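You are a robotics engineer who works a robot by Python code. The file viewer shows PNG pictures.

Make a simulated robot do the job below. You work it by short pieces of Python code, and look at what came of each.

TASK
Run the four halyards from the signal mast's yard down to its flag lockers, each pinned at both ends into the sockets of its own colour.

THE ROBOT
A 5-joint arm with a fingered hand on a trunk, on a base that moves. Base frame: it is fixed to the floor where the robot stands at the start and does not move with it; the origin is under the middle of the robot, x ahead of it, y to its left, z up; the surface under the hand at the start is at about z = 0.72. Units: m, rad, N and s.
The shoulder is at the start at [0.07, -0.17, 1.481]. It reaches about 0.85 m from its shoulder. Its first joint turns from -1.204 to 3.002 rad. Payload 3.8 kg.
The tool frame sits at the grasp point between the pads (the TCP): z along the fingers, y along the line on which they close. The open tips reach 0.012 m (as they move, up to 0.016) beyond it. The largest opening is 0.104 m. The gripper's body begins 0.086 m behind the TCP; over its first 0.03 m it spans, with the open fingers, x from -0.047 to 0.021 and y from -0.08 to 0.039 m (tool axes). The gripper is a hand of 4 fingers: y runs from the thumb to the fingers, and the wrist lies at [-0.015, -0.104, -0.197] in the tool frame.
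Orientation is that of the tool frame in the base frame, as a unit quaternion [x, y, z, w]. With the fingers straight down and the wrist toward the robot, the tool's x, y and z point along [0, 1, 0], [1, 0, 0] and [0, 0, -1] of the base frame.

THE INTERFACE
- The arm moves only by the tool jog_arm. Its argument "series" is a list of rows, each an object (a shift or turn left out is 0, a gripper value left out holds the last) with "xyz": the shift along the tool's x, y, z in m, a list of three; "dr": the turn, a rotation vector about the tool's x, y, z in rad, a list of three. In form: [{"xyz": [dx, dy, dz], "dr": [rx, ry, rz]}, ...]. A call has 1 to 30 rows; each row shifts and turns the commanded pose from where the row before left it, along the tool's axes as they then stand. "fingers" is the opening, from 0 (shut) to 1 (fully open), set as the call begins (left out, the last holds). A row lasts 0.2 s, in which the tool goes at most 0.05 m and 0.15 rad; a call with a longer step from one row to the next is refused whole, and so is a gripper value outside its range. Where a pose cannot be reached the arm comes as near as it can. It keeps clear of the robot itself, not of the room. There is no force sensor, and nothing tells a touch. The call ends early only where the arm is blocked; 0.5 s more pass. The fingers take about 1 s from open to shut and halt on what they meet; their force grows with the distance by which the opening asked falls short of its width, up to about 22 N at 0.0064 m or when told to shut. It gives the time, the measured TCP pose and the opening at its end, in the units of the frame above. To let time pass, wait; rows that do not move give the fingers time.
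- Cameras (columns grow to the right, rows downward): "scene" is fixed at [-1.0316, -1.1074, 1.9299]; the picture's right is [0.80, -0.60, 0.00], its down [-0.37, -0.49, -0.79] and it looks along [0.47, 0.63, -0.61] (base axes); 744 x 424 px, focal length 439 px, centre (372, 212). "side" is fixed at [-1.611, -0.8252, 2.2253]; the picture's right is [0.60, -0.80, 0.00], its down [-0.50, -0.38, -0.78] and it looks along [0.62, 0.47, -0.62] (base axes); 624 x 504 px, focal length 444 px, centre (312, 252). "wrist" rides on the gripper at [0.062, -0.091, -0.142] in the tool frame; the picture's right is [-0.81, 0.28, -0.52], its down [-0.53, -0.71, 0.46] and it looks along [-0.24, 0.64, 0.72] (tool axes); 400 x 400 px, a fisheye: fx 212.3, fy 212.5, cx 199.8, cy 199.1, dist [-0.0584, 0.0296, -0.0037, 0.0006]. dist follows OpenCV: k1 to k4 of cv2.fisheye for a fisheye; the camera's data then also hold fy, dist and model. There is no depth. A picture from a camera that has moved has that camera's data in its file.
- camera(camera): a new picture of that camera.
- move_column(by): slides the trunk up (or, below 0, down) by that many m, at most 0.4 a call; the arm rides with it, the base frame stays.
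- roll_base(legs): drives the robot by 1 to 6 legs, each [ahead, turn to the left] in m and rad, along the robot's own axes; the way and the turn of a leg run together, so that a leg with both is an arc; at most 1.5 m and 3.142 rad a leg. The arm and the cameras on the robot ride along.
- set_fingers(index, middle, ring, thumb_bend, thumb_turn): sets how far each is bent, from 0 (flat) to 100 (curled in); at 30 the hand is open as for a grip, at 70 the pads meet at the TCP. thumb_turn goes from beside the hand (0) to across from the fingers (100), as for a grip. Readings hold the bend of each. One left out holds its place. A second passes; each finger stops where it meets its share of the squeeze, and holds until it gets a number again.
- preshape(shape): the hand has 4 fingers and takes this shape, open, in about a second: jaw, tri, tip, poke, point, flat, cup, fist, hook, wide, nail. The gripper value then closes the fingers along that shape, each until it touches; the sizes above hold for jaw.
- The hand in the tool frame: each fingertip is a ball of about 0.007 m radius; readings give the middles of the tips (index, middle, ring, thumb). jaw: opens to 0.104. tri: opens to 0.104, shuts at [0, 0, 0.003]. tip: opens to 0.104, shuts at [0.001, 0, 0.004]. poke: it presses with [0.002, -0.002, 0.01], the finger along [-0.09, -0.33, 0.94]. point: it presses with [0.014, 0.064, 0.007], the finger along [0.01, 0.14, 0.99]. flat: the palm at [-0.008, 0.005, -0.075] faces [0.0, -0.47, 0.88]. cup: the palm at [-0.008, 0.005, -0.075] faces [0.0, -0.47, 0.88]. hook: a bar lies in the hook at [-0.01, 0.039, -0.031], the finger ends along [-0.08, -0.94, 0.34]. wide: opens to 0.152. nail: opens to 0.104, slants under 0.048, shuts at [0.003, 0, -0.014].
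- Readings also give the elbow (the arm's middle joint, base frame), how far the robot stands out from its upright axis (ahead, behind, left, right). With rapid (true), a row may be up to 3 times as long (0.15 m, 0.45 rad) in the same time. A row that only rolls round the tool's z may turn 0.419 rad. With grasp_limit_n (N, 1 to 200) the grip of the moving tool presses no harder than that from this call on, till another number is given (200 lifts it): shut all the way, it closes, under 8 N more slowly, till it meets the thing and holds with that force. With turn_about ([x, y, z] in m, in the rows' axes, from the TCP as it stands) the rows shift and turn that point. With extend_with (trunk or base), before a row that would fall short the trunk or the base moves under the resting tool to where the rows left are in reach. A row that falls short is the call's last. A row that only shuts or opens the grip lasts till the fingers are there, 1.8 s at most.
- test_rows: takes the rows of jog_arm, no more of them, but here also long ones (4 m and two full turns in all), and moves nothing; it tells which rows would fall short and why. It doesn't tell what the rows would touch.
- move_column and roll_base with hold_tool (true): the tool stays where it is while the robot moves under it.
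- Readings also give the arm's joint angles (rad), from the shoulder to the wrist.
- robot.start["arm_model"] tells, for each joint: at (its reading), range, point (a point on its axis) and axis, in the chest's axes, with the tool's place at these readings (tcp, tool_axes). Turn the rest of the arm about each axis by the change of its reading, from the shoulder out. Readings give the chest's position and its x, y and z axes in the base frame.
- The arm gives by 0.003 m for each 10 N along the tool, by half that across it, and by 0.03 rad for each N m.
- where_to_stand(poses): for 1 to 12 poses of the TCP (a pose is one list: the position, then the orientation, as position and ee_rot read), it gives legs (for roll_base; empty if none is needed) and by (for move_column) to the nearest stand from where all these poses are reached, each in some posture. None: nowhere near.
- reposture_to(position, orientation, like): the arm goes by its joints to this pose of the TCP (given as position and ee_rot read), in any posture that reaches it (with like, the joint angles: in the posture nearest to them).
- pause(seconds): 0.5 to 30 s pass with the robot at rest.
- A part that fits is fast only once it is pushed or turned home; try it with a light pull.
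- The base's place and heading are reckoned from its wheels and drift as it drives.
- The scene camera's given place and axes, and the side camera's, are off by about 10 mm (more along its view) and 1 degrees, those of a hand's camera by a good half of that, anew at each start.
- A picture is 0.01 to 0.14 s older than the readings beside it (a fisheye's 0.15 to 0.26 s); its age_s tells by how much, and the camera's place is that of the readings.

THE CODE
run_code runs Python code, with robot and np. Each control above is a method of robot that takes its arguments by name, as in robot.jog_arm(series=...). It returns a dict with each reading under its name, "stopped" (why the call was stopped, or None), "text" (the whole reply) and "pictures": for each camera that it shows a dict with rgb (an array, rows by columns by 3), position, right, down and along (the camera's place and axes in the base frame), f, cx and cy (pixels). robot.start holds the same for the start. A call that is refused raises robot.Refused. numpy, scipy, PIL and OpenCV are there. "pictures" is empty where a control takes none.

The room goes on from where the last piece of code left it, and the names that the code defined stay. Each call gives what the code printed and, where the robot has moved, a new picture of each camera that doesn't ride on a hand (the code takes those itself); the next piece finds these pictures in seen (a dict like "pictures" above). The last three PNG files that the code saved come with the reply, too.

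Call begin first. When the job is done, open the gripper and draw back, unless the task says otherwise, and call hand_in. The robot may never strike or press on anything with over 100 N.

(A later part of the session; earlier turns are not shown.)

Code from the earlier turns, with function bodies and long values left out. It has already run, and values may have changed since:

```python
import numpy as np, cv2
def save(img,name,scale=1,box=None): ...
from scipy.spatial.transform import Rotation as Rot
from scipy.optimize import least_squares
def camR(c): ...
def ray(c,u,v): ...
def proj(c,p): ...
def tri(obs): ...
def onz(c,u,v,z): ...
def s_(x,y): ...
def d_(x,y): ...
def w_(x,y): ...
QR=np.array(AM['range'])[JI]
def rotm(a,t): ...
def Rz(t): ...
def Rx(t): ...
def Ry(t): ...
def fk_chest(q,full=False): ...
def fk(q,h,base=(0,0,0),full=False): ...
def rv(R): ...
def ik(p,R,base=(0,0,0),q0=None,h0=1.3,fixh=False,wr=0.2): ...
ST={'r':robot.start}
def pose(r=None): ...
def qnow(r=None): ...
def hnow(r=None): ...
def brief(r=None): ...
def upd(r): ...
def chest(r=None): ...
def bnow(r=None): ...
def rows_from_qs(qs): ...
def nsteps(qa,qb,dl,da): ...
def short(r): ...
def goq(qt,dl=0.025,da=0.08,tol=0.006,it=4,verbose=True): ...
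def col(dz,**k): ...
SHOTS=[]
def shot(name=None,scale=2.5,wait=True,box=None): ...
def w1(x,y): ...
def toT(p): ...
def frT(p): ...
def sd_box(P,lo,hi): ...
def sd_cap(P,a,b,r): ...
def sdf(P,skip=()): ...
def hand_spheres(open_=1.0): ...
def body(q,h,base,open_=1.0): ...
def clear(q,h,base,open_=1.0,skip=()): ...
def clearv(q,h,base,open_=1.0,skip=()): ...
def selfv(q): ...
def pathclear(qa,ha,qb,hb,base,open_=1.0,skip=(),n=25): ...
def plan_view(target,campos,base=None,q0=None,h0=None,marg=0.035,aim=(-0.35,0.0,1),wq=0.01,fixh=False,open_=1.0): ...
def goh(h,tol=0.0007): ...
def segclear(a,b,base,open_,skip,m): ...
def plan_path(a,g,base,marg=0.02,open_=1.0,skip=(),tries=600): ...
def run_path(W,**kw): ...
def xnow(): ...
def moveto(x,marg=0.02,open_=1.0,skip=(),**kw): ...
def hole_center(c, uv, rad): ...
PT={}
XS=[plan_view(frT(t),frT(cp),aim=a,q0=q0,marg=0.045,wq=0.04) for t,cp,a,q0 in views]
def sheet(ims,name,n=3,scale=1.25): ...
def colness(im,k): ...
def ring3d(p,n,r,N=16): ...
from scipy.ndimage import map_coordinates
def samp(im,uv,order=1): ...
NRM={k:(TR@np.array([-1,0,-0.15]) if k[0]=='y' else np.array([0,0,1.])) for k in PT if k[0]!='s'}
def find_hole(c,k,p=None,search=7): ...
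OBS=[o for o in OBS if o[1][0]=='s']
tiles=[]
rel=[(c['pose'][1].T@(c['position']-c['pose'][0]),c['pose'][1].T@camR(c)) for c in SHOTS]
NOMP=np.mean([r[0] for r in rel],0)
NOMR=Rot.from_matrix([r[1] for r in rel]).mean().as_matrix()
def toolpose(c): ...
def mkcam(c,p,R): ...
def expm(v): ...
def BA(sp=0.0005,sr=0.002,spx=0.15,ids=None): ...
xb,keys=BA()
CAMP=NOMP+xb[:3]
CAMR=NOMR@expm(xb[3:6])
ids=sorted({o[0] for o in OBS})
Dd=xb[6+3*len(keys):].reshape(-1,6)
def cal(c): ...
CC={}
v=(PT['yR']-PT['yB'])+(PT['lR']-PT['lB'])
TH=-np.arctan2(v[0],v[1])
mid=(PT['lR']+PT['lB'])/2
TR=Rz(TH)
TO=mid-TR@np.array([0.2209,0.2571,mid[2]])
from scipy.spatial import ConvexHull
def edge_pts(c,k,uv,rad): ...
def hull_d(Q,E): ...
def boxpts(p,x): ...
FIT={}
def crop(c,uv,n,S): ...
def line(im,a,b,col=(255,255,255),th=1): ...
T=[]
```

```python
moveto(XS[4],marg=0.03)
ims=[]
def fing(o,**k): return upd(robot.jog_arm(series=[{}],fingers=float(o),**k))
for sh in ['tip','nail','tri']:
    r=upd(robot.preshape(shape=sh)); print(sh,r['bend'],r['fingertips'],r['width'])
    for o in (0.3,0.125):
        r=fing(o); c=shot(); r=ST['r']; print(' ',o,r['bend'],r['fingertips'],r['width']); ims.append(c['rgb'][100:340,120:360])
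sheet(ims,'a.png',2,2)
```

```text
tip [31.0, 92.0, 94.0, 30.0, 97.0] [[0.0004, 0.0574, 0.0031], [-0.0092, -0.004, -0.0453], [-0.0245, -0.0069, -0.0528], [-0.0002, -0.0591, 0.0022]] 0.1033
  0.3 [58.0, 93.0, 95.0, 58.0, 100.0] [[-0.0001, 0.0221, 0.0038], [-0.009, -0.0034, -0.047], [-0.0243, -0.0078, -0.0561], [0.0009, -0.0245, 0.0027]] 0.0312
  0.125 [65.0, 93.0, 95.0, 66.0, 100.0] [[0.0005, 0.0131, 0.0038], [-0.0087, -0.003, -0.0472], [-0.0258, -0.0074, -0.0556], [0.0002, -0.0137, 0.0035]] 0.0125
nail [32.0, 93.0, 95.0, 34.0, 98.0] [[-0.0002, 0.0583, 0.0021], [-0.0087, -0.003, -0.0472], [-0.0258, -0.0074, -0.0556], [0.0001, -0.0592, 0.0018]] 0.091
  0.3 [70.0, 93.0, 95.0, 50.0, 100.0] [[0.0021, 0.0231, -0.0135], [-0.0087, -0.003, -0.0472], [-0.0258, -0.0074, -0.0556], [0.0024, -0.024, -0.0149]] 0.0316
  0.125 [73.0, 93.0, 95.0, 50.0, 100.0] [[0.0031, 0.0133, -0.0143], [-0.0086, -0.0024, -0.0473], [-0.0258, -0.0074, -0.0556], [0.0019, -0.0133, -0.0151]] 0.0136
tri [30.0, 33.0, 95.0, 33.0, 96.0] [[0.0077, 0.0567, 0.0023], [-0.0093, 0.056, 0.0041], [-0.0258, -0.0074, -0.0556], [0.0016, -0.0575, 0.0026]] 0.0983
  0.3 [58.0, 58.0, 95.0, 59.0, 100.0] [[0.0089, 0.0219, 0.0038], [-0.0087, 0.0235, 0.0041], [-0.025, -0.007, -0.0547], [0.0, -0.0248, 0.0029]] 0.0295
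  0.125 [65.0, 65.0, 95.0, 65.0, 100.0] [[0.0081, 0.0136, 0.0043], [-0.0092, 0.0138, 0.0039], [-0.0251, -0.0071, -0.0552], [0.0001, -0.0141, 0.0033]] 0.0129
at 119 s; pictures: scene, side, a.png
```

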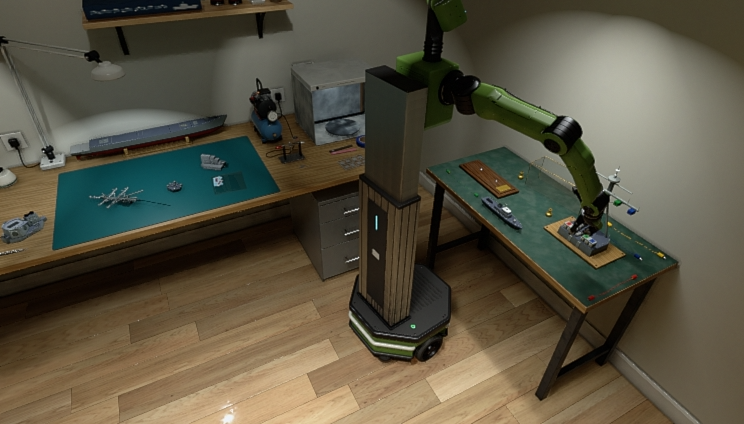

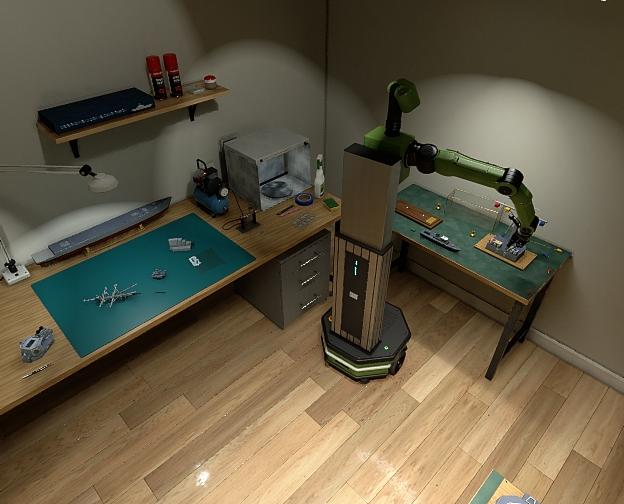

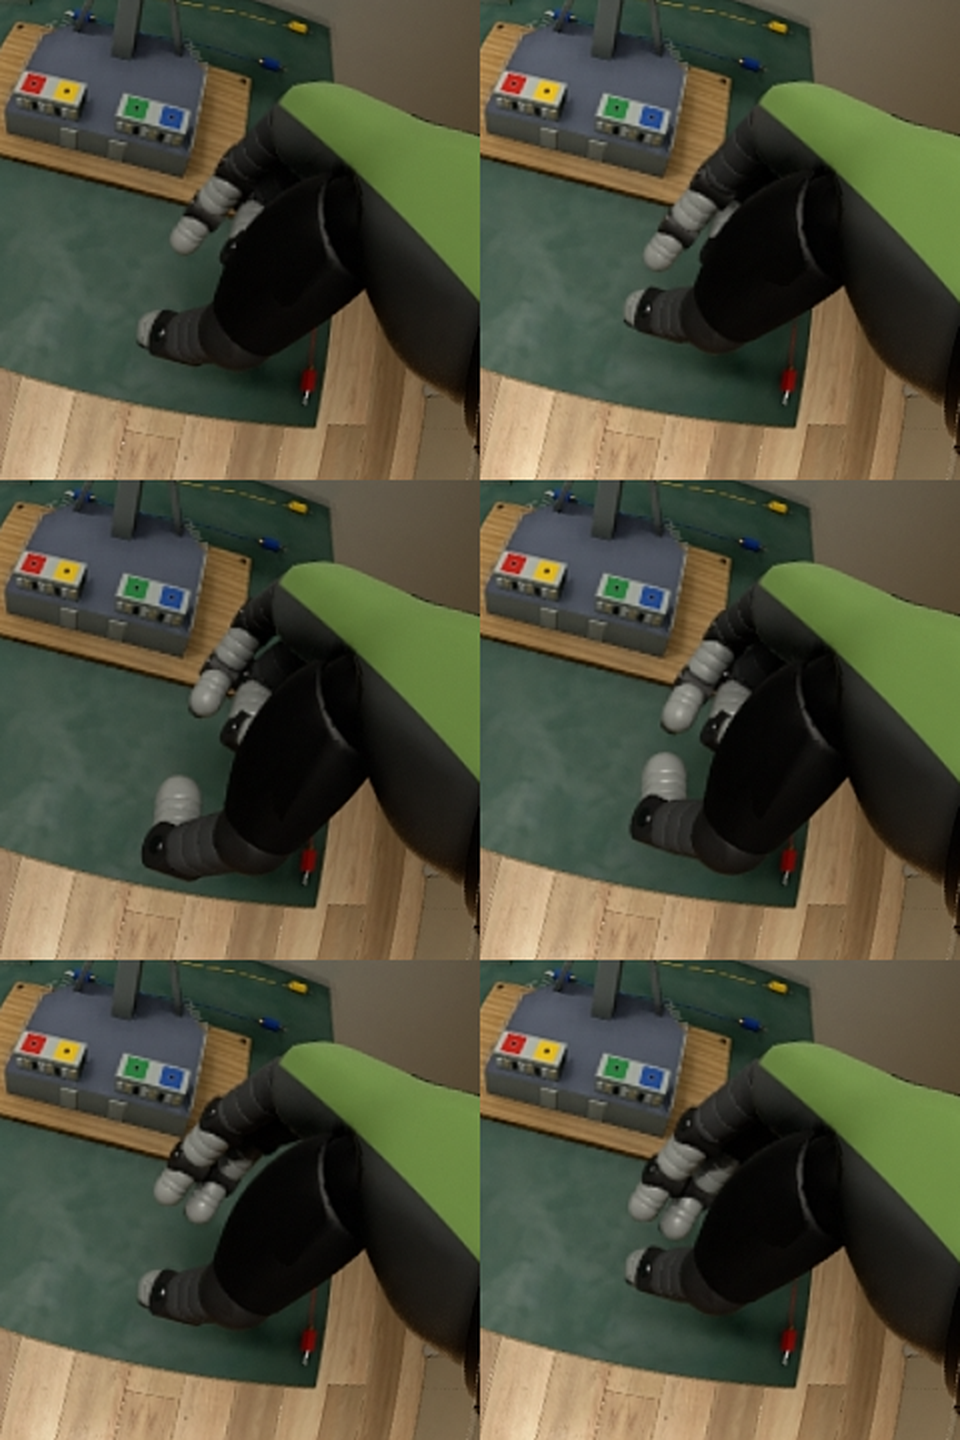

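```python
def k_(i,x,y,s=2.5): return (CC[i],x/s-.5,y/s-.5)
M={'deckFLtop':[k_(2,258,785),k_(6,289,600),k_(3,127,566)],'deckFLbot':[k_(2,272,817),k_(6,284,637),k_(3,128,597)],
'deckFRtop':[k_(3,462,603),k_(5,148,612)],'deckFRbot':[k_(3,441,638),k_(5,178,662),k_(4,148,191)],
'lkBL':[k_(2,253,710),k_(6,322,537),k_(3,150,491)],'lkBR':[k_(2,371,688),k_(6,440,556),k_(3,271,511)],'lkFR':[k_(2,383,730),k_(6,439,602),k_(3,268,561)],'lkFL':[k_(2,258,756),k_(6,316,581),k_(3,139,537)],
'ydL':[k_(2,8,312),k_(6,281,70)],'ydR':[k_(2,662,243),k_(6,849,319),k_(3,781,255)],
'rod1':[k_(2,9,259),k_(6,308,16)],'rod2':[k_(2,106,205),k_(6,443,27)],'rod3':[k_(2,265,199),k_(6,592,111)],'rod4':[k_(2,430,186),k_(6,722,183),k_(3,600,70)],'rod5':[k_(2,574,169),k_(6,824,236),k_(3,749,144)],'rod6':[k_(2,658,200),k_(6,865,290),k_(3,804,219)],
'uyL':[k_(2,124,172),k_(6,470,7)],'uyR':[k_(2,554,143),k_(6,820,203),k_(3,745,104)],'plat':[k_(2,347,97),k_(6,693,70)],'radar':[k_(2,352,12),k_(6,741,5)],
'mastbaseFL':[k_(2,360,624),k_(6,438,492),k_(3,292,436)],'legL':[k_(2,285,607),k_(6,369,445),k_(3,227,388)],'legR':[k_(2,452,571),k_(3,405,426),k_(5,172,382)],
'strutL':[k_(2,328,350),k_(6,567,261),k_(3,398,170)],
'boardFL':[k_(2,190,868),k_(6,181,658),k_(3,35,620)],'boardFR':[k_(3,521,676),k_(5,315,742),k_(4,229,258)],'boardBR':[k_(3,497,443),k_(5,349,416),k_(4,317,106)],
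'tc1':[k_(3,678,905),k_(4,433,748),k_(6,779,914)],'tc2':[k_(3,575,345),k_(4,457,112),k_(5,520,319)],
'r1':[k_(3,660,858),k_(4,395,627),k_(6,765,867),k_(2,890,825)],'r2':[k_(4,426,224),k_(5,540,556)],
'b1':[k_(3,514,414),k_(4,354,106),k_(5,397,385),k_(2,551,521)],'b2':[k_(3,222,347),k_(6,347,412),k_(2,268,583)],
'y1':[k_(3,539,350),k_(4,412,90),k_(5,458,319)],'y2':[k_(6,405,366),k_(2,310,513)],
'caseFRt':[k_(2,130,456),k_(6,281,242),k_(3,144,173)],'caseBRt':[k_(2,142,394),k_(6,298,185),k_(3,187,111)],'caseFRb':[k_(2,184,597),k_(6,257,389),k_(3,135,329)],'brass':[k_(2,82,712),k_(6,123,468)]}
for k,o in M.items(): p,e=tri(o); print(k,toT(p),np.abs(e).max())
```

```text
deckFLtop [0.2093 0.3418 0.7616] 1.6
deckFLbot [0.1997 0.3427 0.74  ] 0.3
deckFRtop [0.2067 0.1729 0.7697] 3.8
deckFRbot [0.2011 0.1702 0.7346] 0.7
lkBL [0.2332 0.3313 0.7906] 0.5
lkBR [0.2334 0.2731 0.7911] 0.5
lkFR [0.2108 0.2726 0.7877] 0.6
lkFL [0.2102 0.3317 0.7893] 1.0
ydL [0.287  0.3948 0.9728] 0.4
ydR [0.2899 0.115  0.9731] 0.8
rod1 [0.2939 0.3933 0.9932] 0.6
rod2 [0.2908 0.3467 1.0012] 0.1
rod3 [0.2902 0.2865 0.9912] 0.3
rod4 [0.2891 0.2263 0.9914] 0.3
rod5 [0.2875 0.1675 1.001 ] 0.4
rod6 [0.2879 0.1224 0.9932] 0.3
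uyL [0.2997 0.3413 1.0121] 0.1
uyR [0.2982 0.1723 1.0127] 0.4
plat [0.3036 0.2562 1.0287] 0.6
radar [0.2959 0.257  1.0637] 0.3
mastbaseFL [0.2901 0.2679 0.7719] 0.3
legL [0.32   0.3107 0.766 ] 0.6
legR [0.316  0.2033 0.7697] 1.0
strutL [0.2901 0.2659 0.9289] 0.4
boardFL [0.18   0.3975 0.7301] 0.3
boardFR [0.1807 0.1168 0.7293] 0.3
boardBR [0.3488 0.1181 0.7337] 0.6
tc1 [-0.0044 -0.0004  0.7181] 0.9
tc2 [ 0.5228 -0.0018  0.7177] 0.5
r1 [0.0409 0.0199 0.7264] 0.5
r2 [0.2737 0.0208 0.7287] 0.2
b1 [0.3897 0.0942 0.7271] 0.3
b2 [0.3845 0.3268 0.7295] 0.4
y1 [0.4814 0.055  0.7282] 0.2
y2 [0.4598 0.2855 0.728 ] 0.2
caseFRt [0.3963 0.3997 0.8473] 0.5
caseBRt [0.5172 0.4201 0.8422] 0.7
caseFRb [0.3947 0.3998 0.7221] 0.7
brass [0.2769 0.4605 0.7504] 0.0
at 119 s; pictures: none, as the robot has not moved
```

```python
BOX={'table':([-0.003,0,0.63],[0.53,1.04,0.72]),'wall':([0.528,-2,0],[1,3,3]),
 'board':([0.18,0.116,0.7],[0.35,0.398,0.733]),'house':([0.20,0.168,0.7],[0.335,0.346,0.771]),'rail':([0.225,0.168,0.7],[0.335,0.346,0.782]),
 'lockL':([0.208,0.272,0.7],[0.234,0.333,0.7922]),'lockR':([0.208,0.181,0.7],[0.234,0.242,0.7922]),
 'case':([0.36,0.395,0.7],[0.525,0.74,0.85]),'ship':([0.045,0.40,0.7],[0.11,0.71,0.79]),'stand':([0.14,0.64,0.7],[0.30,1.0,0.76]),
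 'br1':([0.355,0.735,0.7],[0.405,0.785,0.76]),'br2':([0.262,0.445,0.7],[0.292,0.476,0.755]),
 'rods':([0.286,0.118,0.968],[0.294,0.396,1.003])}
for k in ['yR','yY','yG','yB']:
    p=toT(PT[k]); BOX['b'+k]=(p+[0,-0.009,-0.0085],p+[0.023,0.009,0.009])
CAP={'mast':([0.30,0.2567,0.77],[0.30,0.2567,1.03],0.014),'plat':([0.30,0.2567,1.029],[0.30,0.2568,1.029],0.024),'top':([0.30,0.2567,1.03],[0.30,0.2567,1.10],0.012),
 'yard':([0.29,0.116,0.973],[0.29,0.397,0.973],0.005),'yard2':([0.30,0.171,1.012],[0.30,0.342,1.012],0.004),
 'legL':([0.32,0.311,0.77],[0.30,0.262,0.94],0.004),'legR':([0.32,0.203,0.77],[0.30,0.252,0.94],0.004),
 'strL':([0.29,0.265,0.929],[0.29,0.345,0.972],0.003),'strR':([0.29,0.249,0.929],[0.29,0.169,0.972],0.003)}
def hand_spheres(open_=0.125):
    y=0.007+0.052*open_; e=y-0.0135; S=[]
    def chain(pts,n=3):
        pts=np.array(pts)
        for i in range(len(pts)-1): S.extend(np.linspace(pts[i],pts[i+1],n,endpoint=False).tolist())
    S+= [[0,y,0.0038,0.007],[0,-y,0.0035,0.007]]
    chain([(0.001,y+0.005,-0.001,0.0075),(0.003,0.026+e*0.85,-0.011,0.008),(0.007,0.038+e*0.5,-0.033,0.009),(0.012,0.030,-0.068,0.012),(0.005,0.015,-0.085,0.015)],2)
    chain([(0,-y-0.005,-0.002,0.008),(0.001,-0.029-e*0.75,-0.014,0.010),(0.002,-0.040-e*0.4,-0.042,0.013),(0.002,-0.037-e*0.1,-0.08,0.019),(0,-0.035,-0.10,0.022)],2)
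    for x in (-0.009,-0.026):
        S+=[[x,-0.004,-0.048,0.008],[x,0.004,-0.03,0.009],[x,0.024,-0.028,0.010],[x,0.03,-0.05,0.010],[x-0.003,0.028,-0.07,0.013]]
    S+=[(0.0,0.012,-0.092,0.024),(-0.024,0.012,-0.092,0.024),(-0.013,-0.025,-0.11,0.036),(-0.015,-0.06,-0.14,0.045),(-0.015,-0.104,-0.197,0.055),(*CAMP,0.022),(0.035,-0.09,-0.15,0.022)]
    return np.array(S)
from functools import lru_cache
hand_spheres=lru_cache(None)(hand_spheres)
upd(robot.preshape(shape='tip'));fing(0.125);c=cal(shot());p,R=toolpose(SHOTS[-1])
im,pr=crop(c,np.array([240,230]),110,4)
for s in hand_spheres(0.125)[:-7]:
    q=p+R@s[:3]; cv2.circle(im,tuple(pr(q).astype(int)),int(4*212*s[3]/np.linalg.norm(q-c['position'])),(255,255,0),1)
save(im,'a.png')
save(robot.camera(camera='scene')['pictures']['scene']['rgb'],'b.png',7,(540,150,660,270))
```

```text
at 122 s; pictures: scene, side, a.png, b.png
```

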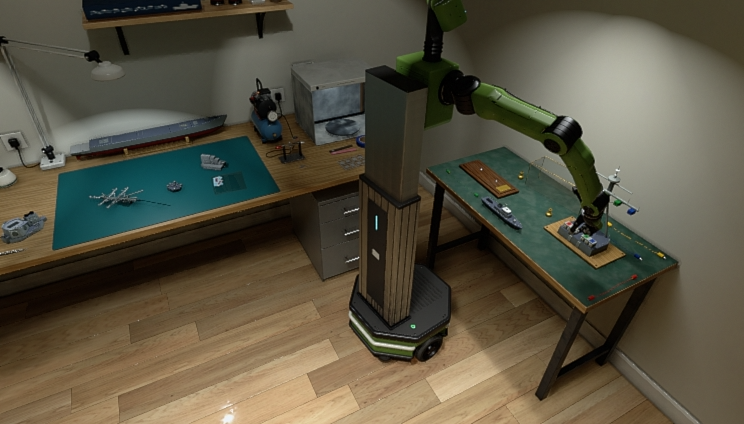

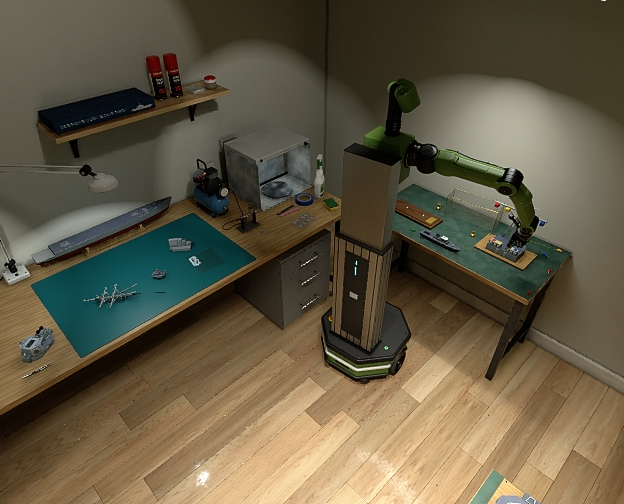

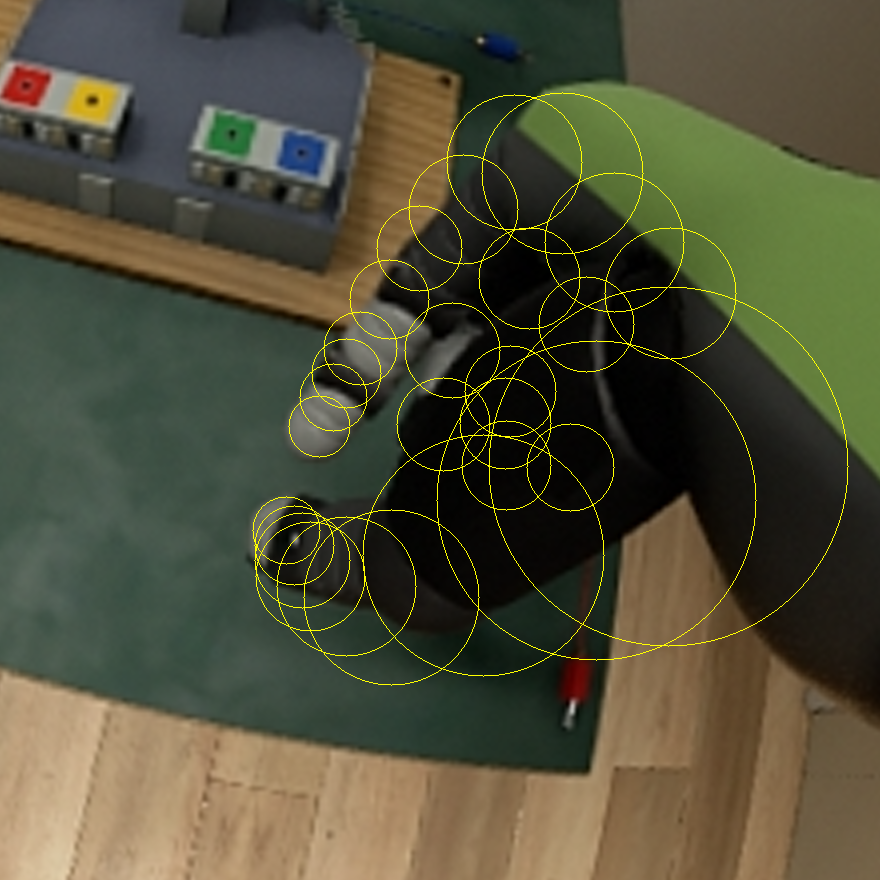

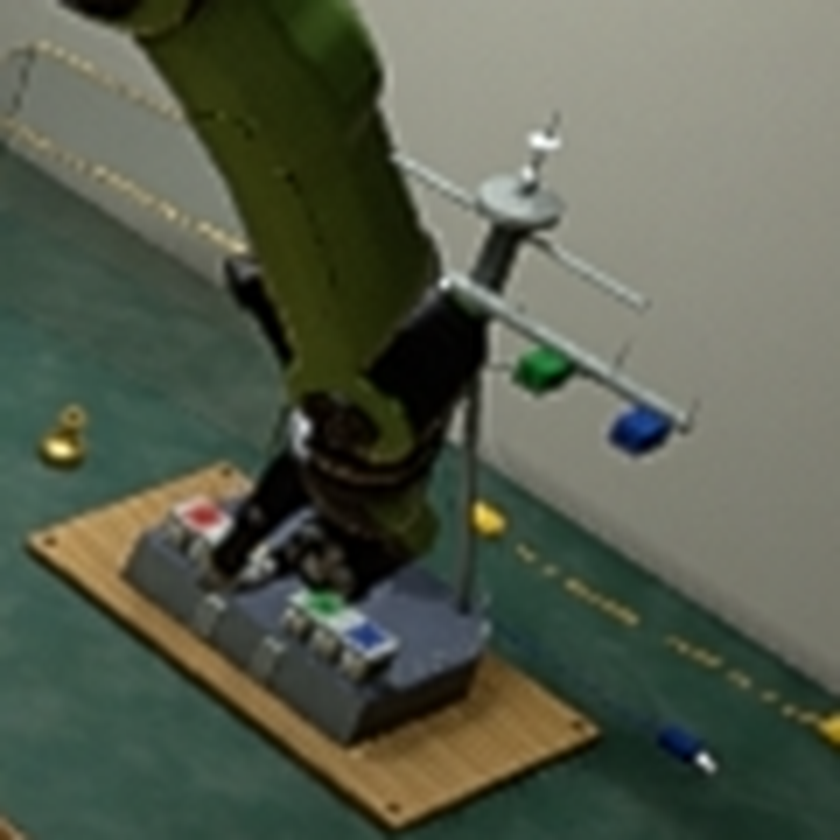

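```python
pz,Rz0,Jz=fk_chest(np.zeros(5),True)
SH=Jz[1].copy(); EO=Jz[2]-Jz[1]; FO=Jz[3]-Jz[2]; WT=Rz0.T@(Jz[3]-pz); RT=Rz0.T@np.array([0,0,-1.]); FL=np.hypot(FO[0],FO[2]); TH0=np.arctan2(FO[0],-FO[2])
print(WT,RT,FL)
wrap=lambda a:(a+np.pi)%(2*np.pi)-np.pi
HG=np.arange(0.80,1.4861,0.004)
def ik_all(p,R,base,mj=0.05):
    B=Rz(base[2]); W=B.T@(p+R@WT-np.array([base[0],base[1],0])); r=B.T@R@RT; Rc=B.T@R; out=[]
    def geo(h,s1,s2):
        D=W-SH-np.outer(h,[0,0,1]); n=np.cross(D,r); n=s1*n/np.linalg.norm(n,axis=1)[:,None]
        ex=np.stack([-n[:,2],0*h,n[:,0]],1); ex=s2*ex/np.linalg.norm(ex,axis=1)[:,None]; ez=np.cross(ex,n)
        F=D-EO[0]*ex-EO[2]*ez; return np.linalg.norm(F,axis=1)-FL,ex,n,ez,F
    for s1 in (1,-1):
        for s2 in (1,-1):
            e=geo(HG,s1,s2)[0]
            for i in np.nonzero((e[:-1]*e[1:]<0)&(np.abs(e[:-1]-e[1:])<0.05))[0]:
                h=HG[i]+0.004*e[i]/(e[i]-e[i+1]); _,ex,ey,ez,F=[a[0] for a in geo(np.array([h]),s1,s2)]
                q1=np.arctan2(ex[2],ex[0]);q2=np.arctan2(ez[1],ey[1]);q4=wrap(np.arctan2(F@ex,-F@ez)-TH0);q6=wrap(np.arctan2(r@ex,-r@ez)-q4)
                q=np.array([q1,q2,q4,q6,0])
                if (q[:4]<QR[:4,0]+mj).any() or (q[:4]>QR[:4,1]-mj).any(): continue
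                q[4]=rv(fk_chest(q)[1].T@Rc)@RT
                if abs(q[4])>QR[4,1]-mj: continue
                out.append(np.r_[q,h])
    return out
print(ik_all(*fk(qnow(),hnow(),bnow()),bnow()),xnow())
G0=np.array([0,0,0.0037])
def grasp_R(a,zdir,phi):
    # tool orientation whose (cos phi,0,sin phi) is a; zdir = wanted approach, made square to a
    a=np.array(a,float);a/=np.linalg.norm(a); w=np.array(zdir,float); w=w-a*(w@a); w/=np.linalg.norm(w)
    x=np.cos(phi)*a-np.sin(phi)*w; z=np.sin(phi)*a+np.cos(phi)*w; return np.stack([x,np.cross(z,x),z],1)
def baseT(u,v,th): p=frT([u,v,0]); return np.array([p[0],p[1],TH+np.radians(th)])
def Tbase(b): return np.r_[toT([b[0],b[1],0])[:2],np.degrees(b[2]-TH)]
print(Tbase(bnow()))
U_=TR[:,0];V_=TR[:,1];Z_=np.array([0,0,1.])
def cl3(x,base,open_=0.125,skip=()):
    v=clearv(x[:5],x[5],base,open_,skip); return v[:18].min(),v[18:-15].min(),v[-15:].min(),selfv(x[:5]).min()
def jac5(q,at):
    # pin position (3) and direction (2, scaled by 0.2 m) against the joints
    p0,R0=fk_chest(q); J=[]; a=R0@at; e1=np.cross(a,[0.3,0.5,0.81]);e1/=np.linalg.norm(e1);e2=np.cross(a,e1)
    for i in range(5):
        d=np.zeros(5);d[i]=1e-5;p,R=fk_chest(q+d); da=(R@at-a); J.append(np.r_[p-p0,0.2*da@e1,0.2*da@e2]/1e-5)
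    return np.array(J).T
def sock_R(k,ang,phi):
    t=np.radians(ang)
    if k[0]=='y': return grasp_R(U_,-Z_*np.cos(t)+V_*np.sin(t),phi)     # ang 0: from above, +90: from the right
    return grasp_R(-Z_,U_*np.cos(t)+V_*np.sin(t),phi)                    # ang 0: from the front, +90: from the right
def sock_axis(k): return U_ if k[0]=='y' else -Z_
def scan(k,phi,base,step=15):
    o=[]
    for ang in range(-180,180,step):
        R=sock_R(k,ang,phi); p=PT[k]-0.012*sock_axis(k)-R@G0
        for x in ik_all(p,R,base):
            c=cl3(x,base)
            if c[0]>0 and c[1]>0.004 and c[2]>0.015 and c[3]>0.02:
                dq=np.linalg.solve(jac5(x[:5],np.array([np.cos(phi),0,np.sin(phi)])),np.r_[Rz(-base[2])@sock_axis(k),0,0])
                o.append((ang,x,c,np.abs(dq).max()))
    return o
for phi in (20,35):
  for k in ['yR','yB','lR','lB']:
    print(phi,k)
    for ang,x,c,g in scan(k,np.radians(phi),bnow()): print('   ',ang,x.round(2),np.round(c,3),round(g,1))
```

```text
[-0.015  -0.1044 -0.1972] [0.0003 0.6019 0.7986] 0.2850419889679242
[array([-1.0928,  1.6547,  1.2737,  0.4262,  2.1118,  1.3511])] [-1.093   1.655   1.274   0.426   2.112   1.3509]
[-0.3331  0.6913  8.832 ]
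20 yR
    15 [ 0.26  0.44  1.49 -1.51  1.82  1.43] [0.006 0.028 0.112 0.146] 4.5
20 yB
20 lR
    -30 [-0.27  0.68  1.46  0.11 -0.68  1.27] [0.005 0.025 0.049 0.207] 3.5
    -15 [-0.44  1.04  1.62  0.24 -0.4   1.18] [0.005 0.025 0.049 0.288] 5.5
    0 [-0.49  1.27  1.54  0.56 -0.29  1.13] [0.005 0.025 0.049 0.318] 6.4
    15 [-0.49  1.46  1.42  0.9  -0.2   1.07] [0.005 0.027 0.049 0.331] 4.6
    30 [-0.38  1.66  1.27  1.29 -0.06  0.96] [0.005 0.026 0.049 0.332] 2.3
20 lB
    -75 [-0.25  1.42  2.05 -1.24  0.28  0.99] [0.005 0.021 0.049 0.305] 38.5
    -75 [-0.68  1.87  2.02 -1.24  0.9   1.02] [0.005 0.021 0.049 0.31 ] 10.6
    -45 [ 0.14  0.55  0.49  0.59 -0.78  1.38] [0.005 0.021 0.049 0.174] 13.3
    -30 [-0.28  0.91  1.2   0.37 -0.45  1.24] [0.005 0.021 0.049 0.261] 3.3
    -15 [-0.4   1.16  1.22  0.62 -0.28  1.17] [0.005 0.022 0.049 0.305] 4.6
    0 [-0.43  1.36  1.12  0.96 -0.18  1.09] [0.005 0.024 0.049 0.326] 4.1
    15 [-0.37  1.59  0.95  1.37 -0.03  0.97] [0.005 0.027 0.049 0.334] 2.3
35 yR
    15 [ 0.14  0.52  1.79 -1.51  2.04  1.36] [0.006 0.031 0.121 0.164] 3.8
    60 [-0.93  2.1   1.67  0.12 -1.92  1.28] [0.005 0.032 0.045 0.303] 5.4
    75 [-0.78  1.96  1.6   0.42 -1.89  1.23] [0.006 0.032 0.037 0.313] 5.7
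    90 [-0.62  1.85  1.53  0.69 -1.79  1.16] [0.006 0.032 0.035 0.322] 6.2
    105 [-0.07  2.05  1.32  1.17 -1.16  0.84] [0.006 0.031 0.033 0.295] 10.2
    105 [-0.44  1.75  1.48  0.89 -1.62  1.09] [0.006 0.031 0.033 0.328] 8.1
    120 [-0.04  1.79  1.44  1.07 -1.17  0.9 ] [0.005 0.031 0.017 0.326] 26.6
    120 [-0.2   1.66  1.46  1.02 -1.38  1.  ] [0.005 0.031 0.017 0.332] 17.0
    150 [ 0.28  1.45  1.53  0.93 -0.89  0.84] [0.005 0.032 0.042 0.331] 13.3
    150 [ 0.03  1.26  1.47  1.04 -1.19  0.99] [0.005 0.032 0.042 0.317] 18.4
    165 [ 0.06  0.99  1.38  1.12 -1.21  1.05] [0.006 0.032 0.023 0.278] 8.1
35 yB
    -75 [-0.89  2.12  1.74 -1.85  2.67  1.04] [0.006 0.031 0.033 0.3  ] 11.9
    -30 [ 0.64  1.15  1.78 -1.67  1.41  0.96] [0.005 0.032 0.034 0.308] 10.4
    -30 [ 0.22  1.22  1.81 -1.55  1.8   1.08] [0.005 0.032 0.034 0.313] 8.8
    -15 [ 1.08  1.    1.57 -1.84  1.15  0.9 ] [0.006 0.032 0.037 0.302] 11.3
    -15 [ 0.05  1.03  1.59 -1.27  2.01  1.26] [0.006 0.032 0.037 0.284] 5.6
    0 [ 1.35  0.93  1.34 -1.94  1.09  0.88] [0.006 0.032 0.044 0.301] 16.6
    0 [ 0.16  0.76  1.06 -0.8   1.97  1.44] [0.006 0.032 0.044 0.228] 5.1
    45 [ 2.02  0.91  0.36 -1.89  1.22  0.89] [0.005 0.031 0.121 0.285] 6.6
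    60 [-0.92  2.12  0.17  1.63 -1.9   0.97] [0.005 0.032 0.121 0.3  ] 3.8
    60 [-0.96  1.96  0.7   1.08 -2.06  1.16] [0.005 0.032 0.121 0.315] 3.3
35 lR
    -75 [ 0.19  0.79  2.19 -1.58 -0.27  1.02] [0.005 0.029 0.019 0.229] 4.0
    -60 [-0.74  2.04  2.19 -1.07  1.14  1.05] [0.005 0.03  0.019 0.266] 14.8
    -60 [-0.16  0.88  2.06 -1.03 -0.15  1.12] [0.005 0.03  0.019 0.237] 6.3
    -45 [-0.45  1.38  2.09 -0.69  0.3   1.1 ] [0.005 0.03  0.035 0.286] 5.8
    -30 [-0.49  1.28  1.88 -0.25  0.07  1.15] [0.005 0.03  0.072 0.308] 28.9
    -15 [-0.56  1.38  1.73  0.14  0.05  1.15] [0.005 0.03  0.089 0.328] 24.2
    0 [-0.59  1.52  1.58  0.5   0.04  1.12] [0.005 0.029 0.089 0.333] 9.4
    15 [-0.58  1.66  1.43  0.87  0.04  1.07] [0.005 0.03  0.089 0.332] 5.4
    30 [-0.49  1.84  1.26  1.29  0.1   0.96] [0.005 0.031 0.064 0.322] 2.7
35 lB
    -90 [ 0.09  0.97  1.87 -1.41  0.01  1.06] [0.005 0.024 0.046 0.275] 4.2
    -75 [-0.95  2.01  1.85 -0.99  1.34  1.11] [0.005 0.028 0.067 0.311] 8.8
    -75 [-0.18  1.06  1.82 -0.98  0.13  1.13] [0.005 0.028 0.067 0.288] 9.9
    -60 [ 0.39  0.5   0.15  0.45 -0.65  1.42] [0.005 0.027 0.089 0.173] 365.7
    -45 [-0.4   1.13  1.55 -0.17  0.04  1.2 ] [0.005 0.028 0.089 0.302] 16.3
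    -30 [-0.49  1.28  1.44  0.19  0.08  1.18] [0.005 0.028 0.089 0.319] 13.5
    -15 [-0.55  1.41  1.31  0.56  0.08  1.14] [0.005 0.028 0.089 0.329] 7.8
    0 [-0.56  1.56  1.14  0.94  0.09  1.08] [0.005 0.028 0.089 0.334] 4.9
    15 [-0.49  1.76  0.92  1.4   0.18  0.95] [0.005 0.03  0.089 0.327] 2.4
at 122 s; pictures: none, as the robot has not moved
```

```python
import time
def pick_R(alpha,phi,roll=0):
    t=np.radians(alpha); a=U_*np.cos(t)+V_*np.sin(t); return grasp_R(a,rotm(a,np.radians(roll))@(-Z_),phi)
def good(R,pc,base,mj=0.12,wm=0.025):
    o=[]
    for x in ik_all(pc-R@G0,R,base,mj):
        if x[5]>1.46 or x[2]<0.3: continue
        c=cl3(x,base)
        if c[0]>-0.002 and c[1]>0.004 and c[2]>wm and c[3]>0.04: o.append(x)
    return o
def gain(x,phi,d,base): return np.abs(np.linalg.solve(jac5(x[:5],np.array([np.cos(phi),0,np.sin(phi)])),np.r_[Rz(-base[2])@d,0,0])).max()
phi=np.radians(30);t0=time.time()
for th in (-20,9,35):
 for ub in (-0.32,-0.42,-0.52):
  for vb in (0.35,0.52,0.69,0.85):
    b=baseT(ub,vb,th); s=''
    for k in ['lR','lB']: s+=' %s%s'%(k,[a for a in (-40,0,30,45) if good(sock_R(k,a,phi),PT[k]+0.012*Z_,b)])
    for k in ['yR','yY','yG','yB']: s+=' %s%s'%(k,[a for a in (-45,-30,-15,0,15,30,45,60,75) if any(gain(x,phi,U_,b)<8 for x in good(sock_R(k,a,phi),PT[k]-0.012*U_,b))])
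    s+=' p%s'%[a for a in (-90,-45,0,45,90,135,180) if good(pick_R(a,phi),frT([0.10,0.28,0.7265]),b)]
    if s.count('[]')<=1: print(th,ub,vb,s.replace(', ',','))
print(time.time()-t0)
```

```text
9 -0.32 0.52  lR[-40,0,30] lB[-40,0,30] yR[] yY[60,75] yG[15,60,75] yB[0,60,75] p[45,90,135,180]
9 -0.32 0.69  lR[-40,0,30] lB[-40,0] yR[15,60] yY[0,60,75] yG[-15,0,60,75] yB[60] p[0,45,90,135]
9 -0.32 0.85  lR[-40,0] lB[-40] yR[-15,0,60] yY[-15,0,60] yG[-15,15] yB[0] p[-45,45,90]
9 -0.42 0.52  lR[-40] lB[-40,0] yR[] yY[30] yG[15,60] yB[15,60] p[45,90]
9 -0.42 0.69  lR[-40,0] lB[-40] yR[60] yY[15,60] yG[0] yB[] p[0,45,90]
35 -0.32 0.35  lR[0,30,45] lB[0,30,45] yR[] yY[30] yG[15] yB[0] p[90,135]
35 -0.32 0.52  lR[0,30,45] lB[0,30,45] yR[15] yY[0] yG[-15,75] yB[75] p[90]
35 -0.42 0.35  lR[0,30,45] lB[0,30,45] yR[30] yY[75] yG[75] yB[0,75] p[90,135,180]
35 -0.42 0.52  lR[0,30,45] lB[0,30,45] yR[15] yY[0,75] yG[-15,75] yB[75] p[0,90,135]
35 -0.42 0.69  lR[0,30] lB[] yR[-15,0] yY[-30,-15,75] yG[-30,-15,0,45] yB[0,15,30] p[90,135]
35 -0.52 0.35  lR[-40,0] lB[-40,0,30] yR[] yY[75] yG[15,75] yB[75] p[45,90,135]
35 -0.52 0.52  lR[-40,0,30] lB[0] yR[15] yY[75] yG[0] yB[] p[0,45,90,135]
2.3520889282226562
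at 122 s; pictures: none, as the robot has not moved
```

```python
AG=np.radians(np.arange(-180,180.1,1.0))
def ik_roll(pc,a,at,g,base,h,mj=0.1,w0=None):
    # all postures at trunk height h with tool point g at pc and tool direction at along a; returns (roll angle, x)
    a=np.array(a,float)/np.linalg.norm(a); at=np.array(at,float)/np.linalg.norm(at)
    if w0 is None: w0=U_ if abs(a[2])>0.7 else -Z_
    e1=w0-a*(w0@a);e1/=np.linalg.norm(e1); sg=-1 if abs(a[2])>0.7 else 1; e2=sg*np.cross(a,e1)
    wt=np.array([0,0,1.])-at*at[2]; wt/=np.linalg.norm(wt); Ft=np.stack([at,wt,np.cross(at,wt)],1)
    B=Rz(base[2]); out=[]
    def geo(ang,s1,s2):
        w=np.outer(np.cos(ang),e1)+np.outer(np.sin(ang),e2); Fw=np.stack([np.broadcast_to(a,w.shape),w,np.cross(a,w)],2); R=Fw@Ft.T
        D=(pc+R@(WT-g)-np.array([base[0],base[1],h]))@B-SH; r=(R@RT)@B
        n=np.cross(D,r); n=s1*n/np.linalg.norm(n,axis=1)[:,None]
        ex=np.stack([-n[:,2],0*ang,n[:,0]],1); ex=s2*ex/np.linalg.norm(ex,axis=1)[:,None]; ez=np.cross(ex,n)
        F=D-EO[0]*ex-EO[2]*ez; return np.linalg.norm(F,axis=1)-FL,ex,n,ez,F,r,R
    for s1 in (1,-1):
        for s2 in (1,-1):
            e=geo(AG,s1,s2)[0]
            for i in np.nonzero(e[:-1]*e[1:]<0)[0]:
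                lo,hi=AG[i],AG[i+1]
                for _ in range(2):
                    t=np.linspace(lo,hi,30); ee=geo(t,s1,s2)[0]; j=np.nonzero(ee[:-1]*ee[1:]<=0)[0]
                    if not len(j): break
                    lo,hi=t[j[0]],t[j[0]+1]
                er,ex,ey,ez,F,r,R=[z[0] for z in geo(np.array([(lo+hi)/2]),s1,s2)]
                if abs(er)>0.003: continue
                q4=wrap(np.arctan2(F@ex,-F@ez)-TH0); q=np.array([np.arctan2(ex[2],ex[0]),np.arctan2(ez[1],ey[1]),q4,wrap(np.arctan2(r@ex,-r@ez)-q4),0])
                if (q[:4]<QR[:4,0]+mj).any() or (q[:4]>QR[:4,1]-mj).any(): continue
                q[4]=rv(fk_chest(q)[1].T@B.T@R)@RT
                if abs(q[4])<QR[4,1]-mj: out.append((np.degrees(lo),np.r_[q,h]))
    return out
def AT(phi): return np.array([np.cos(phi),0,np.sin(phi)])
def okx(x,b,wm=0.025):
    c=cl3(x,b); return c[0]>-0.002 and c[1]>0.004 and c[2]>wm and c[3]>0.04 and x[2]>0.3
def yard_opts(k,phi,b,hs=np.arange(0.9,1.47,0.06)):
    o=[]
    for h in hs:
        for ang,x in ik_roll(PT[k]-0.012*U_,U_,AT(phi),G0,b,h):
            if okx(x,b): o.append((round(max(gain(x,phi,d,b) for d in (U_,V_)),1),round(ang),x))
    return sorted(o,key=lambda t:t[0])
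t0=time.time()
for th in (-10,9,25):
 for ub in (-0.30,-0.40):
  for vb in (0.35,0.45,0.55,0.69):
    b=baseT(ub,vb,th); s=''
    for k in ['lR','lB']: s+=' %s%s'%(k,[a for a in (-40,0,30,45) if good(sock_R(k,a,phi),PT[k]+0.012*Z_,b)])
    for k in ['yR','yY','yG','yB']: s+=' %s%s'%(k,[(float(g),a,round(float(x[5]),2)) for g,a,x in yard_opts(k,phi,b)[:1]])
    s+=' p%s'%[a for a in (-90,-45,0,45,90,135,180) if good(pick_R(a,phi),frT([0.10,0.28,0.7265]),b)]
    print(th,ub,vb,s.replace(', ',','))
print(time.time()-t0)
```

```text
-10 -0.3 0.35  lR[] lB[] yR[] yY[] yG[] yB[(4.2,39,1.32)] p[]
-10 -0.3 0.45  lR[] lB[] yR[] yY[] yG[(4.2,34,1.32)] yB[(4.3,27,1.26)] p[]
-10 -0.3 0.55  lR[] lB[] yR[] yY[] yG[(4.4,22,1.26)] yB[(4.5,15,1.26)] p[90]
-10 -0.3 0.69  lR[] lB[-40] yR[(4.3,27,1.26)] yY[(4.4,20,1.26)] yG[(3.8,51,1.14)] yB[(4.1,46,1.14)] p[45,90]
-10 -0.4 0.35  lR[] lB[] yR[] yY[(8.0,55,1.44)] yG[(5.4,46,1.2)] yB[(5.5,40,1.2)] p[]
-10 -0.4 0.45  lR[-40] lB[] yR[(5.5,54,1.2)] yY[(5.4,48,1.2)] yG[] yB[(5.8,31,1.2)] p[]
-10 -0.4 0.55  lR[] lB[] yR[(5.4,44,1.2)] yY[(5.5,38,1.2)] yG[(6.0,28,1.14)] yB[(6.6,23,1.14)] p[]
-10 -0.4 0.69  lR[] lB[] yR[(5.8,31,1.2)] yY[(6.2,26,1.14)] yG[(8.0,17,1.2)] yB[(11.3,14,1.2)] p[]
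9 -0.3 0.35  lR[] lB[30] yR[] yY[] yG[(3.6,33,1.38)] yB[(3.6,25,1.38)] p[]
9 -0.3 0.45  lR[] lB[-40,0,30,45] yR[] yY[(3.6,35,1.38)] yG[(3.6,20,1.38)] yB[(3.6,13,1.38)] p[90,135]
9 -0.3 0.55  lR[-40,0,30,45] lB[-40,0,30,45] yR[(3.6,30,1.38)] yY[(3.6,23,1.38)] yG[(3.6,6,1.32)] yB[(3.7,3,1.38)] p[90,135]
9 -0.3 0.69  lR[-40,0,30] lB[-40,0] yR[(3.6,13,1.38)] yY[(3.6,3,1.32)] yG[(3.6,72,1.2)] yB[(3.3,60,1.2)] p[0,45,90,135]
9 -0.4 0.35  lR[] lB[] yR[(4.8,53,1.26)] yY[] yG[(4.6,32,1.26)] yB[(3.9,62,1.14)] p[]
9 -0.4 0.45  lR[] lB[-40,0] yR[(4.6,41,1.26)] yY[(4.6,35,1.26)] yG[(3.7,58,1.2)] yB[(3.5,51,1.26)] p[45,90]
9 -0.4 0.55  lR[-40] lB[-40,0] yR[(4.6,30,1.26)] yY[(3.7,57,1.2)] yG[(3.9,60,1.2)] yB[(3.5,57,1.2)] p[45,90,135]
9 -0.4 0.69  lR[-40,0] lB[-40,0] yR[(3.5,51,1.26)] yY[(3.8,59,1.2)] yG[(4.2,53,1.14)] yB[(6.5,-4,1.32)] p[0,45,90,135]
25 -0.3 0.35  lR[30,45] lB[0,30,45] yR[(3.5,44,1.32)] yY[(3.2,38,1.44)] yG[(3.2,23,1.44)] yB[(3.2,16,1.44)] p[135,180]
25 -0.3 0.45  lR[0,30,45] lB[0,30,45] yR[(3.2,33,1.44)] yY[(3.2,25,1.44)] yG[(3.2,6,1.38)] yB[(3.5,-1,1.38)] p[90,135]
25 -0.3 0.55  lR[0,30,45] lB[0,30,45] yR[(3.2,21,1.44)] yY[(3.2,9,1.38)] yG[(3.7,1,1.44)] yB[(4.1,-4,1.44)] p[-90,90]
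25 -0.3 0.69  lR[0,30,45] lB[0] yR[(3.5,-7,1.32)] yY[(3.8,-1,1.44)] yG[(4.1,84,1.2)] yB[(3.7,65,1.2)] p[90]
25 -0.4 0.35  lR[0] lB[-40,0,30,45] yR[(4.3,40,1.32)] yY[(4.2,33,1.32)] yG[(4.1,18,1.32)] yB[(4.1,10,1.32)] p[90,135]
25 -0.4 0.45  lR[-40,0,30,45] lB[0,30,45] yR[(4.2,28,1.32)] yY[(4.2,20,1.32)] yG[(4.1,3,1.26)] yB[(4.1,-5,1.26)] p[45,90,135,180]
25 -0.4 0.55  lR[0,30,45] lB[0,30] yR[(4.1,15,1.32)] yY[(4.1,8,1.32)] yG[(4.1,-14,1.2)] yB[(3.9,86,1.14)] p[0,90,135]
25 -0.4 0.69  lR[0,30] lB[-40,0] yR[(4.1,-5,1.26)] yY[(4.1,-8,1.32)] yG[(3.4,63,1.14)] yB[(5.4,27,0.96)] p[-45,0,45,90,135]
7.232123374938965
at 122 s; pictures: none, as the robot has not moved
```

```python
def cyl_pts(pc,a,r,L,N=24):
    return np.vstack([ring3d(pc-a*L/2,a,r,N),ring3d(pc+a*L/2,a,r,N)])
def adir(al,el=0): return (U_*np.cos(al)+V_*np.sin(al))*np.cos(el)+Z_*np.sin(el)
def sil(c,k,uv,rad,frac=0.5,open_px=3):
    cn=colness(c['rgb'],k); cn=np.maximum(cn,0)
    S=4;n=int(rad);u0,v0=int(uv[0])-n,int(uv[1])-n
    M=np.array([[S,0,-S*u0],[0,S,-S*v0]],float); cr=cv2.warpAffine(cn,M,(2*n*S,2*n*S),flags=cv2.INTER_CUBIC)
    bg=np.median(cr); top=np.percentile(cr[cr>bg+0.4*(cr.max()-bg)],40); th=bg+frac*(top-bg)
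    m=(cr>th).astype(np.uint8); m=cv2.morphologyEx(m,cv2.MORPH_OPEN,cv2.getStructuringElement(cv2.MORPH_ELLIPSE,(open_px*S+1,open_px*S+1)))
    cs,_=cv2.findContours(m,cv2.RETR_EXTERNAL,cv2.CHAIN_APPROX_NONE)
    if not cs: return None
    q=max(cs,key=lambda q:cv2.pointPolygonTest(q,(float(n*S),float(n*S)),True))
    return q[::3,0,:]/S+[u0,v0]
CC[4]=CC[4]
E=[]
p0=frT([0.0409,0.0199,0.7264])
for i in (4,3,6,9,10,11):
    c=CC[i]; e=sil(c,'R',proj(c,p0),0.03*212/np.linalg.norm(p0-c['position']))
    E.append((c,e))
s=least_squares(lambda x:np.concatenate([hull_d(proj(c,cyl_pts(x[:3],adir(x[3],x[6]),x[4],x[5])),e) for c,e in E]),[*p0,np.pi,0.0065,0.022,0],loss='cauchy',f_scale=0.3,x_scale=[.002,.002,.002,.1,.001,.002,.1])
print(toT(s.x[:3]),np.degrees(s.x[[3,6]]),s.x[4:6],np.median(np.abs(s.fun)))
def draw_plug(im,pr,pc,a,r=0.006,L=0.02,pin=0.014,col=(255,255,255)):
    Q=pr(cyl_pts(pc,a,r,L)); h=ConvexHull(Q).vertices
    for i in range(len(h)): line(im,Q[h[i]],Q[h[i-1]],col)
    t=pr(np.array([pc+a*L/2,pc+a*(L/2+pin)])); line(im,t[0],t[1],(0,255,255))
T=[]
for c,e in E:
    im,pr=crop(c,proj(c,p0),30,6); draw_plug(im,pr,s.x[:3],adir(s.x[3],s.x[6]),s.x[4],s.x[5]); T.append(im)
sheet(T,'a.png',3,1)
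for b in (bnow(),baseT(-0.33,0.5,20),baseT(-0.33,0.4,20)):
  for ph in (20,30):
    print(Tbase(b),ph,[x.round(2) for x in good(pick_R(180,np.radians(ph)),p0,b)],[x.round(2) for x in good(pick_R(0,np.radians(ph)),frT([0.2737,0.0208,0.7265]),b)])
```

```text
[0.0403 0.02   0.7276] [179.9374  -0.1253] [0.0059 0.0192] 0.16010234892650033
[-0.3331  0.6913  8.832 ] 20 [] []
[-0.3331  0.6913  8.832 ] 30 [] []
[-0.33  0.5  20.  ] 20 [] [array([ 0.17,  0.72,  0.86, -0.94,  1.95,  1.28])]
[-0.33  0.5  20.  ] 30 [] [array([-0.03,  0.8 ,  1.12, -0.93,  2.19,  1.24])]
[-0.33  0.4  20.  ] 20 [] [array([ 0.06,  0.72,  1.44, -1.44,  2.02,  1.2 ])]
[-0.33  0.4  20.  ] 30 [] [array([-0.07,  0.8 ,  1.61, -1.4 ,  2.22,  1.16])]
at 122 s; pictures: a.png
```

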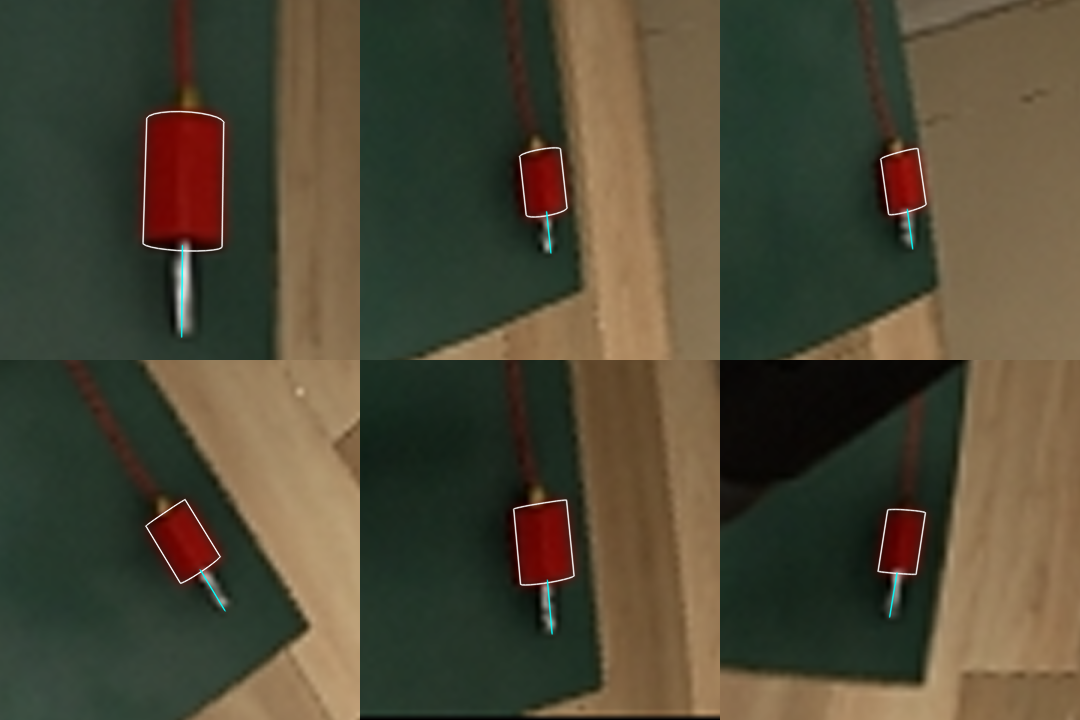

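```python
PTT={k:toT(v) for k,v in PT.items()}
def set_frame(o,th):
    global TO,TH,TR,U_,V_
    TO=np.array(o,float);TH=float(th);TR=Rz(TH);U_=TR[:,0];V_=TR[:,1]
    for k in PTT: PT[k]=frT(PTT[k])
    for k in NRM: NRM[k]=-U_ if k[0]=='y' else Z_
set_frame(TO,TH)
def gobase(u,v,th,dry=False,fwd=None):
    b=bnow();g=baseT(u,v,th);d=g[:2]-b[:2];L=np.linalg.norm(d);dirn=np.arctan2(d[1],d[0]);opts=[]
    for sgn in (1,-1):
        hd=dirn if sgn>0 else dirn+np.pi; a1=wrap(hd-b[2]);a2=wrap(g[2]-hd); opts.append((abs(a1)+abs(a2),[[0,float(a1)],[float(sgn*L),0],[0,float(a2)]]))
    legs=min(opts)[1] if fwd is None else opts[0 if fwd else 1][1]
    if L<0.01: legs=[[0,float(wrap(g[2]-b[2]))]]
    print('legs',np.round(legs,3).tolist())
    if not dry:
        r=upd(robot.roll_base(legs=legs)); print('base',Tbase(bnow()),r['stopped'])
XTRAVEL=np.array([-0.75,1.45,1.75,0.0,1.7,1.48])
print(toT(fk(XTRAVEL[:5],XTRAVEL[5],bnow())[0]),cl3(XTRAVEL,bnow()))
gobase(-0.33,0.48,20,dry=True,fwd=True)
```

```text
[0.139  0.3365 1.0739] (np.float64(0.1302803414357418), np.float64(0.12053407936562475), np.float64(0.2523129939218216), np.float64(0.3132252094693576))
legs [[0.0, -1.71], [0.211, 0.0], [0.0, 1.905]]
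at 122 s; pictures: none, as the robot has not moved
```

```python
def base_sweep(x,b,legs,open_=0.125):
    b=np.array(b,float);best=(9,)
    for L,A in legs:
        n=int(max(abs(L)/0.02,abs(A)/0.04))+1
        for i in range(n):
            b=b+[L/n*np.cos(b[2]+A/n/2),L/n*np.sin(b[2]+A/n/2),A/n]; best=min(best,clear(x[:5],x[5],b,open_))
    return best
def base_legs(u,v,th,fwd=None):
    b=bnow();g=baseT(u,v,th);d=g[:2]-b[:2];L=np.linalg.norm(d);dirn=np.arctan2(d[1],d[0]);opts=[]
    for sgn in (1,-1):
        hd=dirn if sgn>0 else dirn+np.pi; a1=wrap(hd-b[2]);a2=wrap(g[2]-hd); opts.append((abs(a1)+abs(a2),[[0,float(a1)],[float(sgn*L),0],[0,float(a2)]]))
    return [[0,float(wrap(g[2]-b[2]))]] if L<0.01 else (min(opts)[1] if fwd is None else opts[0 if fwd else 1][1])
def gobase(u,v,th,fwd=None,marg=0.06):
    legs=base_legs(u,v,th,fwd); c=base_sweep(xnow(),bnow(),legs); print('legs',np.round(legs,3).tolist(),c)
    if c[0]<marg: print('NOT CLEAR'); return False
    r=upd(robot.roll_base(legs=legs)); print('base',Tbase(bnow()),r['stopped']); return True
XTRAVEL=np.array([-0.5,1.6,1.9,0.0,1.7,1.48])
print(toT(fk(XTRAVEL[:5],XTRAVEL[5],bnow())[0]),cl3(XTRAVEL,bnow()))
_mv=moveto
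def moveto(x,marg=0.02,open_=None,skip=(),**kw):
    if open_ is None: open_=round(min(1,max(0.125,ST['r']['width']/0.104)),2)
    W=plan_path(xnow(),x,bnow(),marg,open_,skip)
    if W is None: print('NO PATH'); return False
    return run_path(W,**kw)
if moveto(XTRAVEL,marg=0.04) and gobase(-0.33,0.48,20,fwd=True):
    print(ST['r']['text']); shot('a.png',2)
```

```text
[0.2197 0.4166 1.2115] (np.float64(0.19019661450574346), np.float64(0.17801078040974713), np.float64(0.2651194984917527), np.float64(0.3154985862979714))
legs [[0.0, -1.712], [0.211, 0.0], [0.0, 1.907]] (0.1013, 'top', 1)
base [-0.3272  0.4824 27.1075] None
clock: 139.6
position: [0.5642, -0.3871, 1.2137]
ee_rot: [0.491, 0.837, 0.241, -0.003]
width: 0.0137
shape: tip
bend: [65.0, 93.0, 95.0, 64.0, 100.0]
fingertips: [[0.0008, 0.0129, 0.0041], [-0.0086, -0.0038, -0.0467], [-0.0251, -0.0071, -0.0552], [-0.0003, -0.0141, 0.0036]]
joint angles: [-0.503, 1.609, 0.0, 1.901, 0.0, 0.002, 1.705]
elbow: [0.2307, -0.6558, 1.4784]
trunk travel left (down, up): [-0.933, 0.007]
robot x, y, heading: [-0.0298, -0.2084, 0.319]
stands out: [0.539, 0.272, 0.309, 0.571]
chest position: [-0.0262, -0.208, 1.4796]
chest axes: [[0.9496, 0.3136, -0.0004], [-0.3136, 0.9496, 0.0001], [0.0004, 0.0, 1.0]]
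at 140 s; pictures: scene, side, a.png
```

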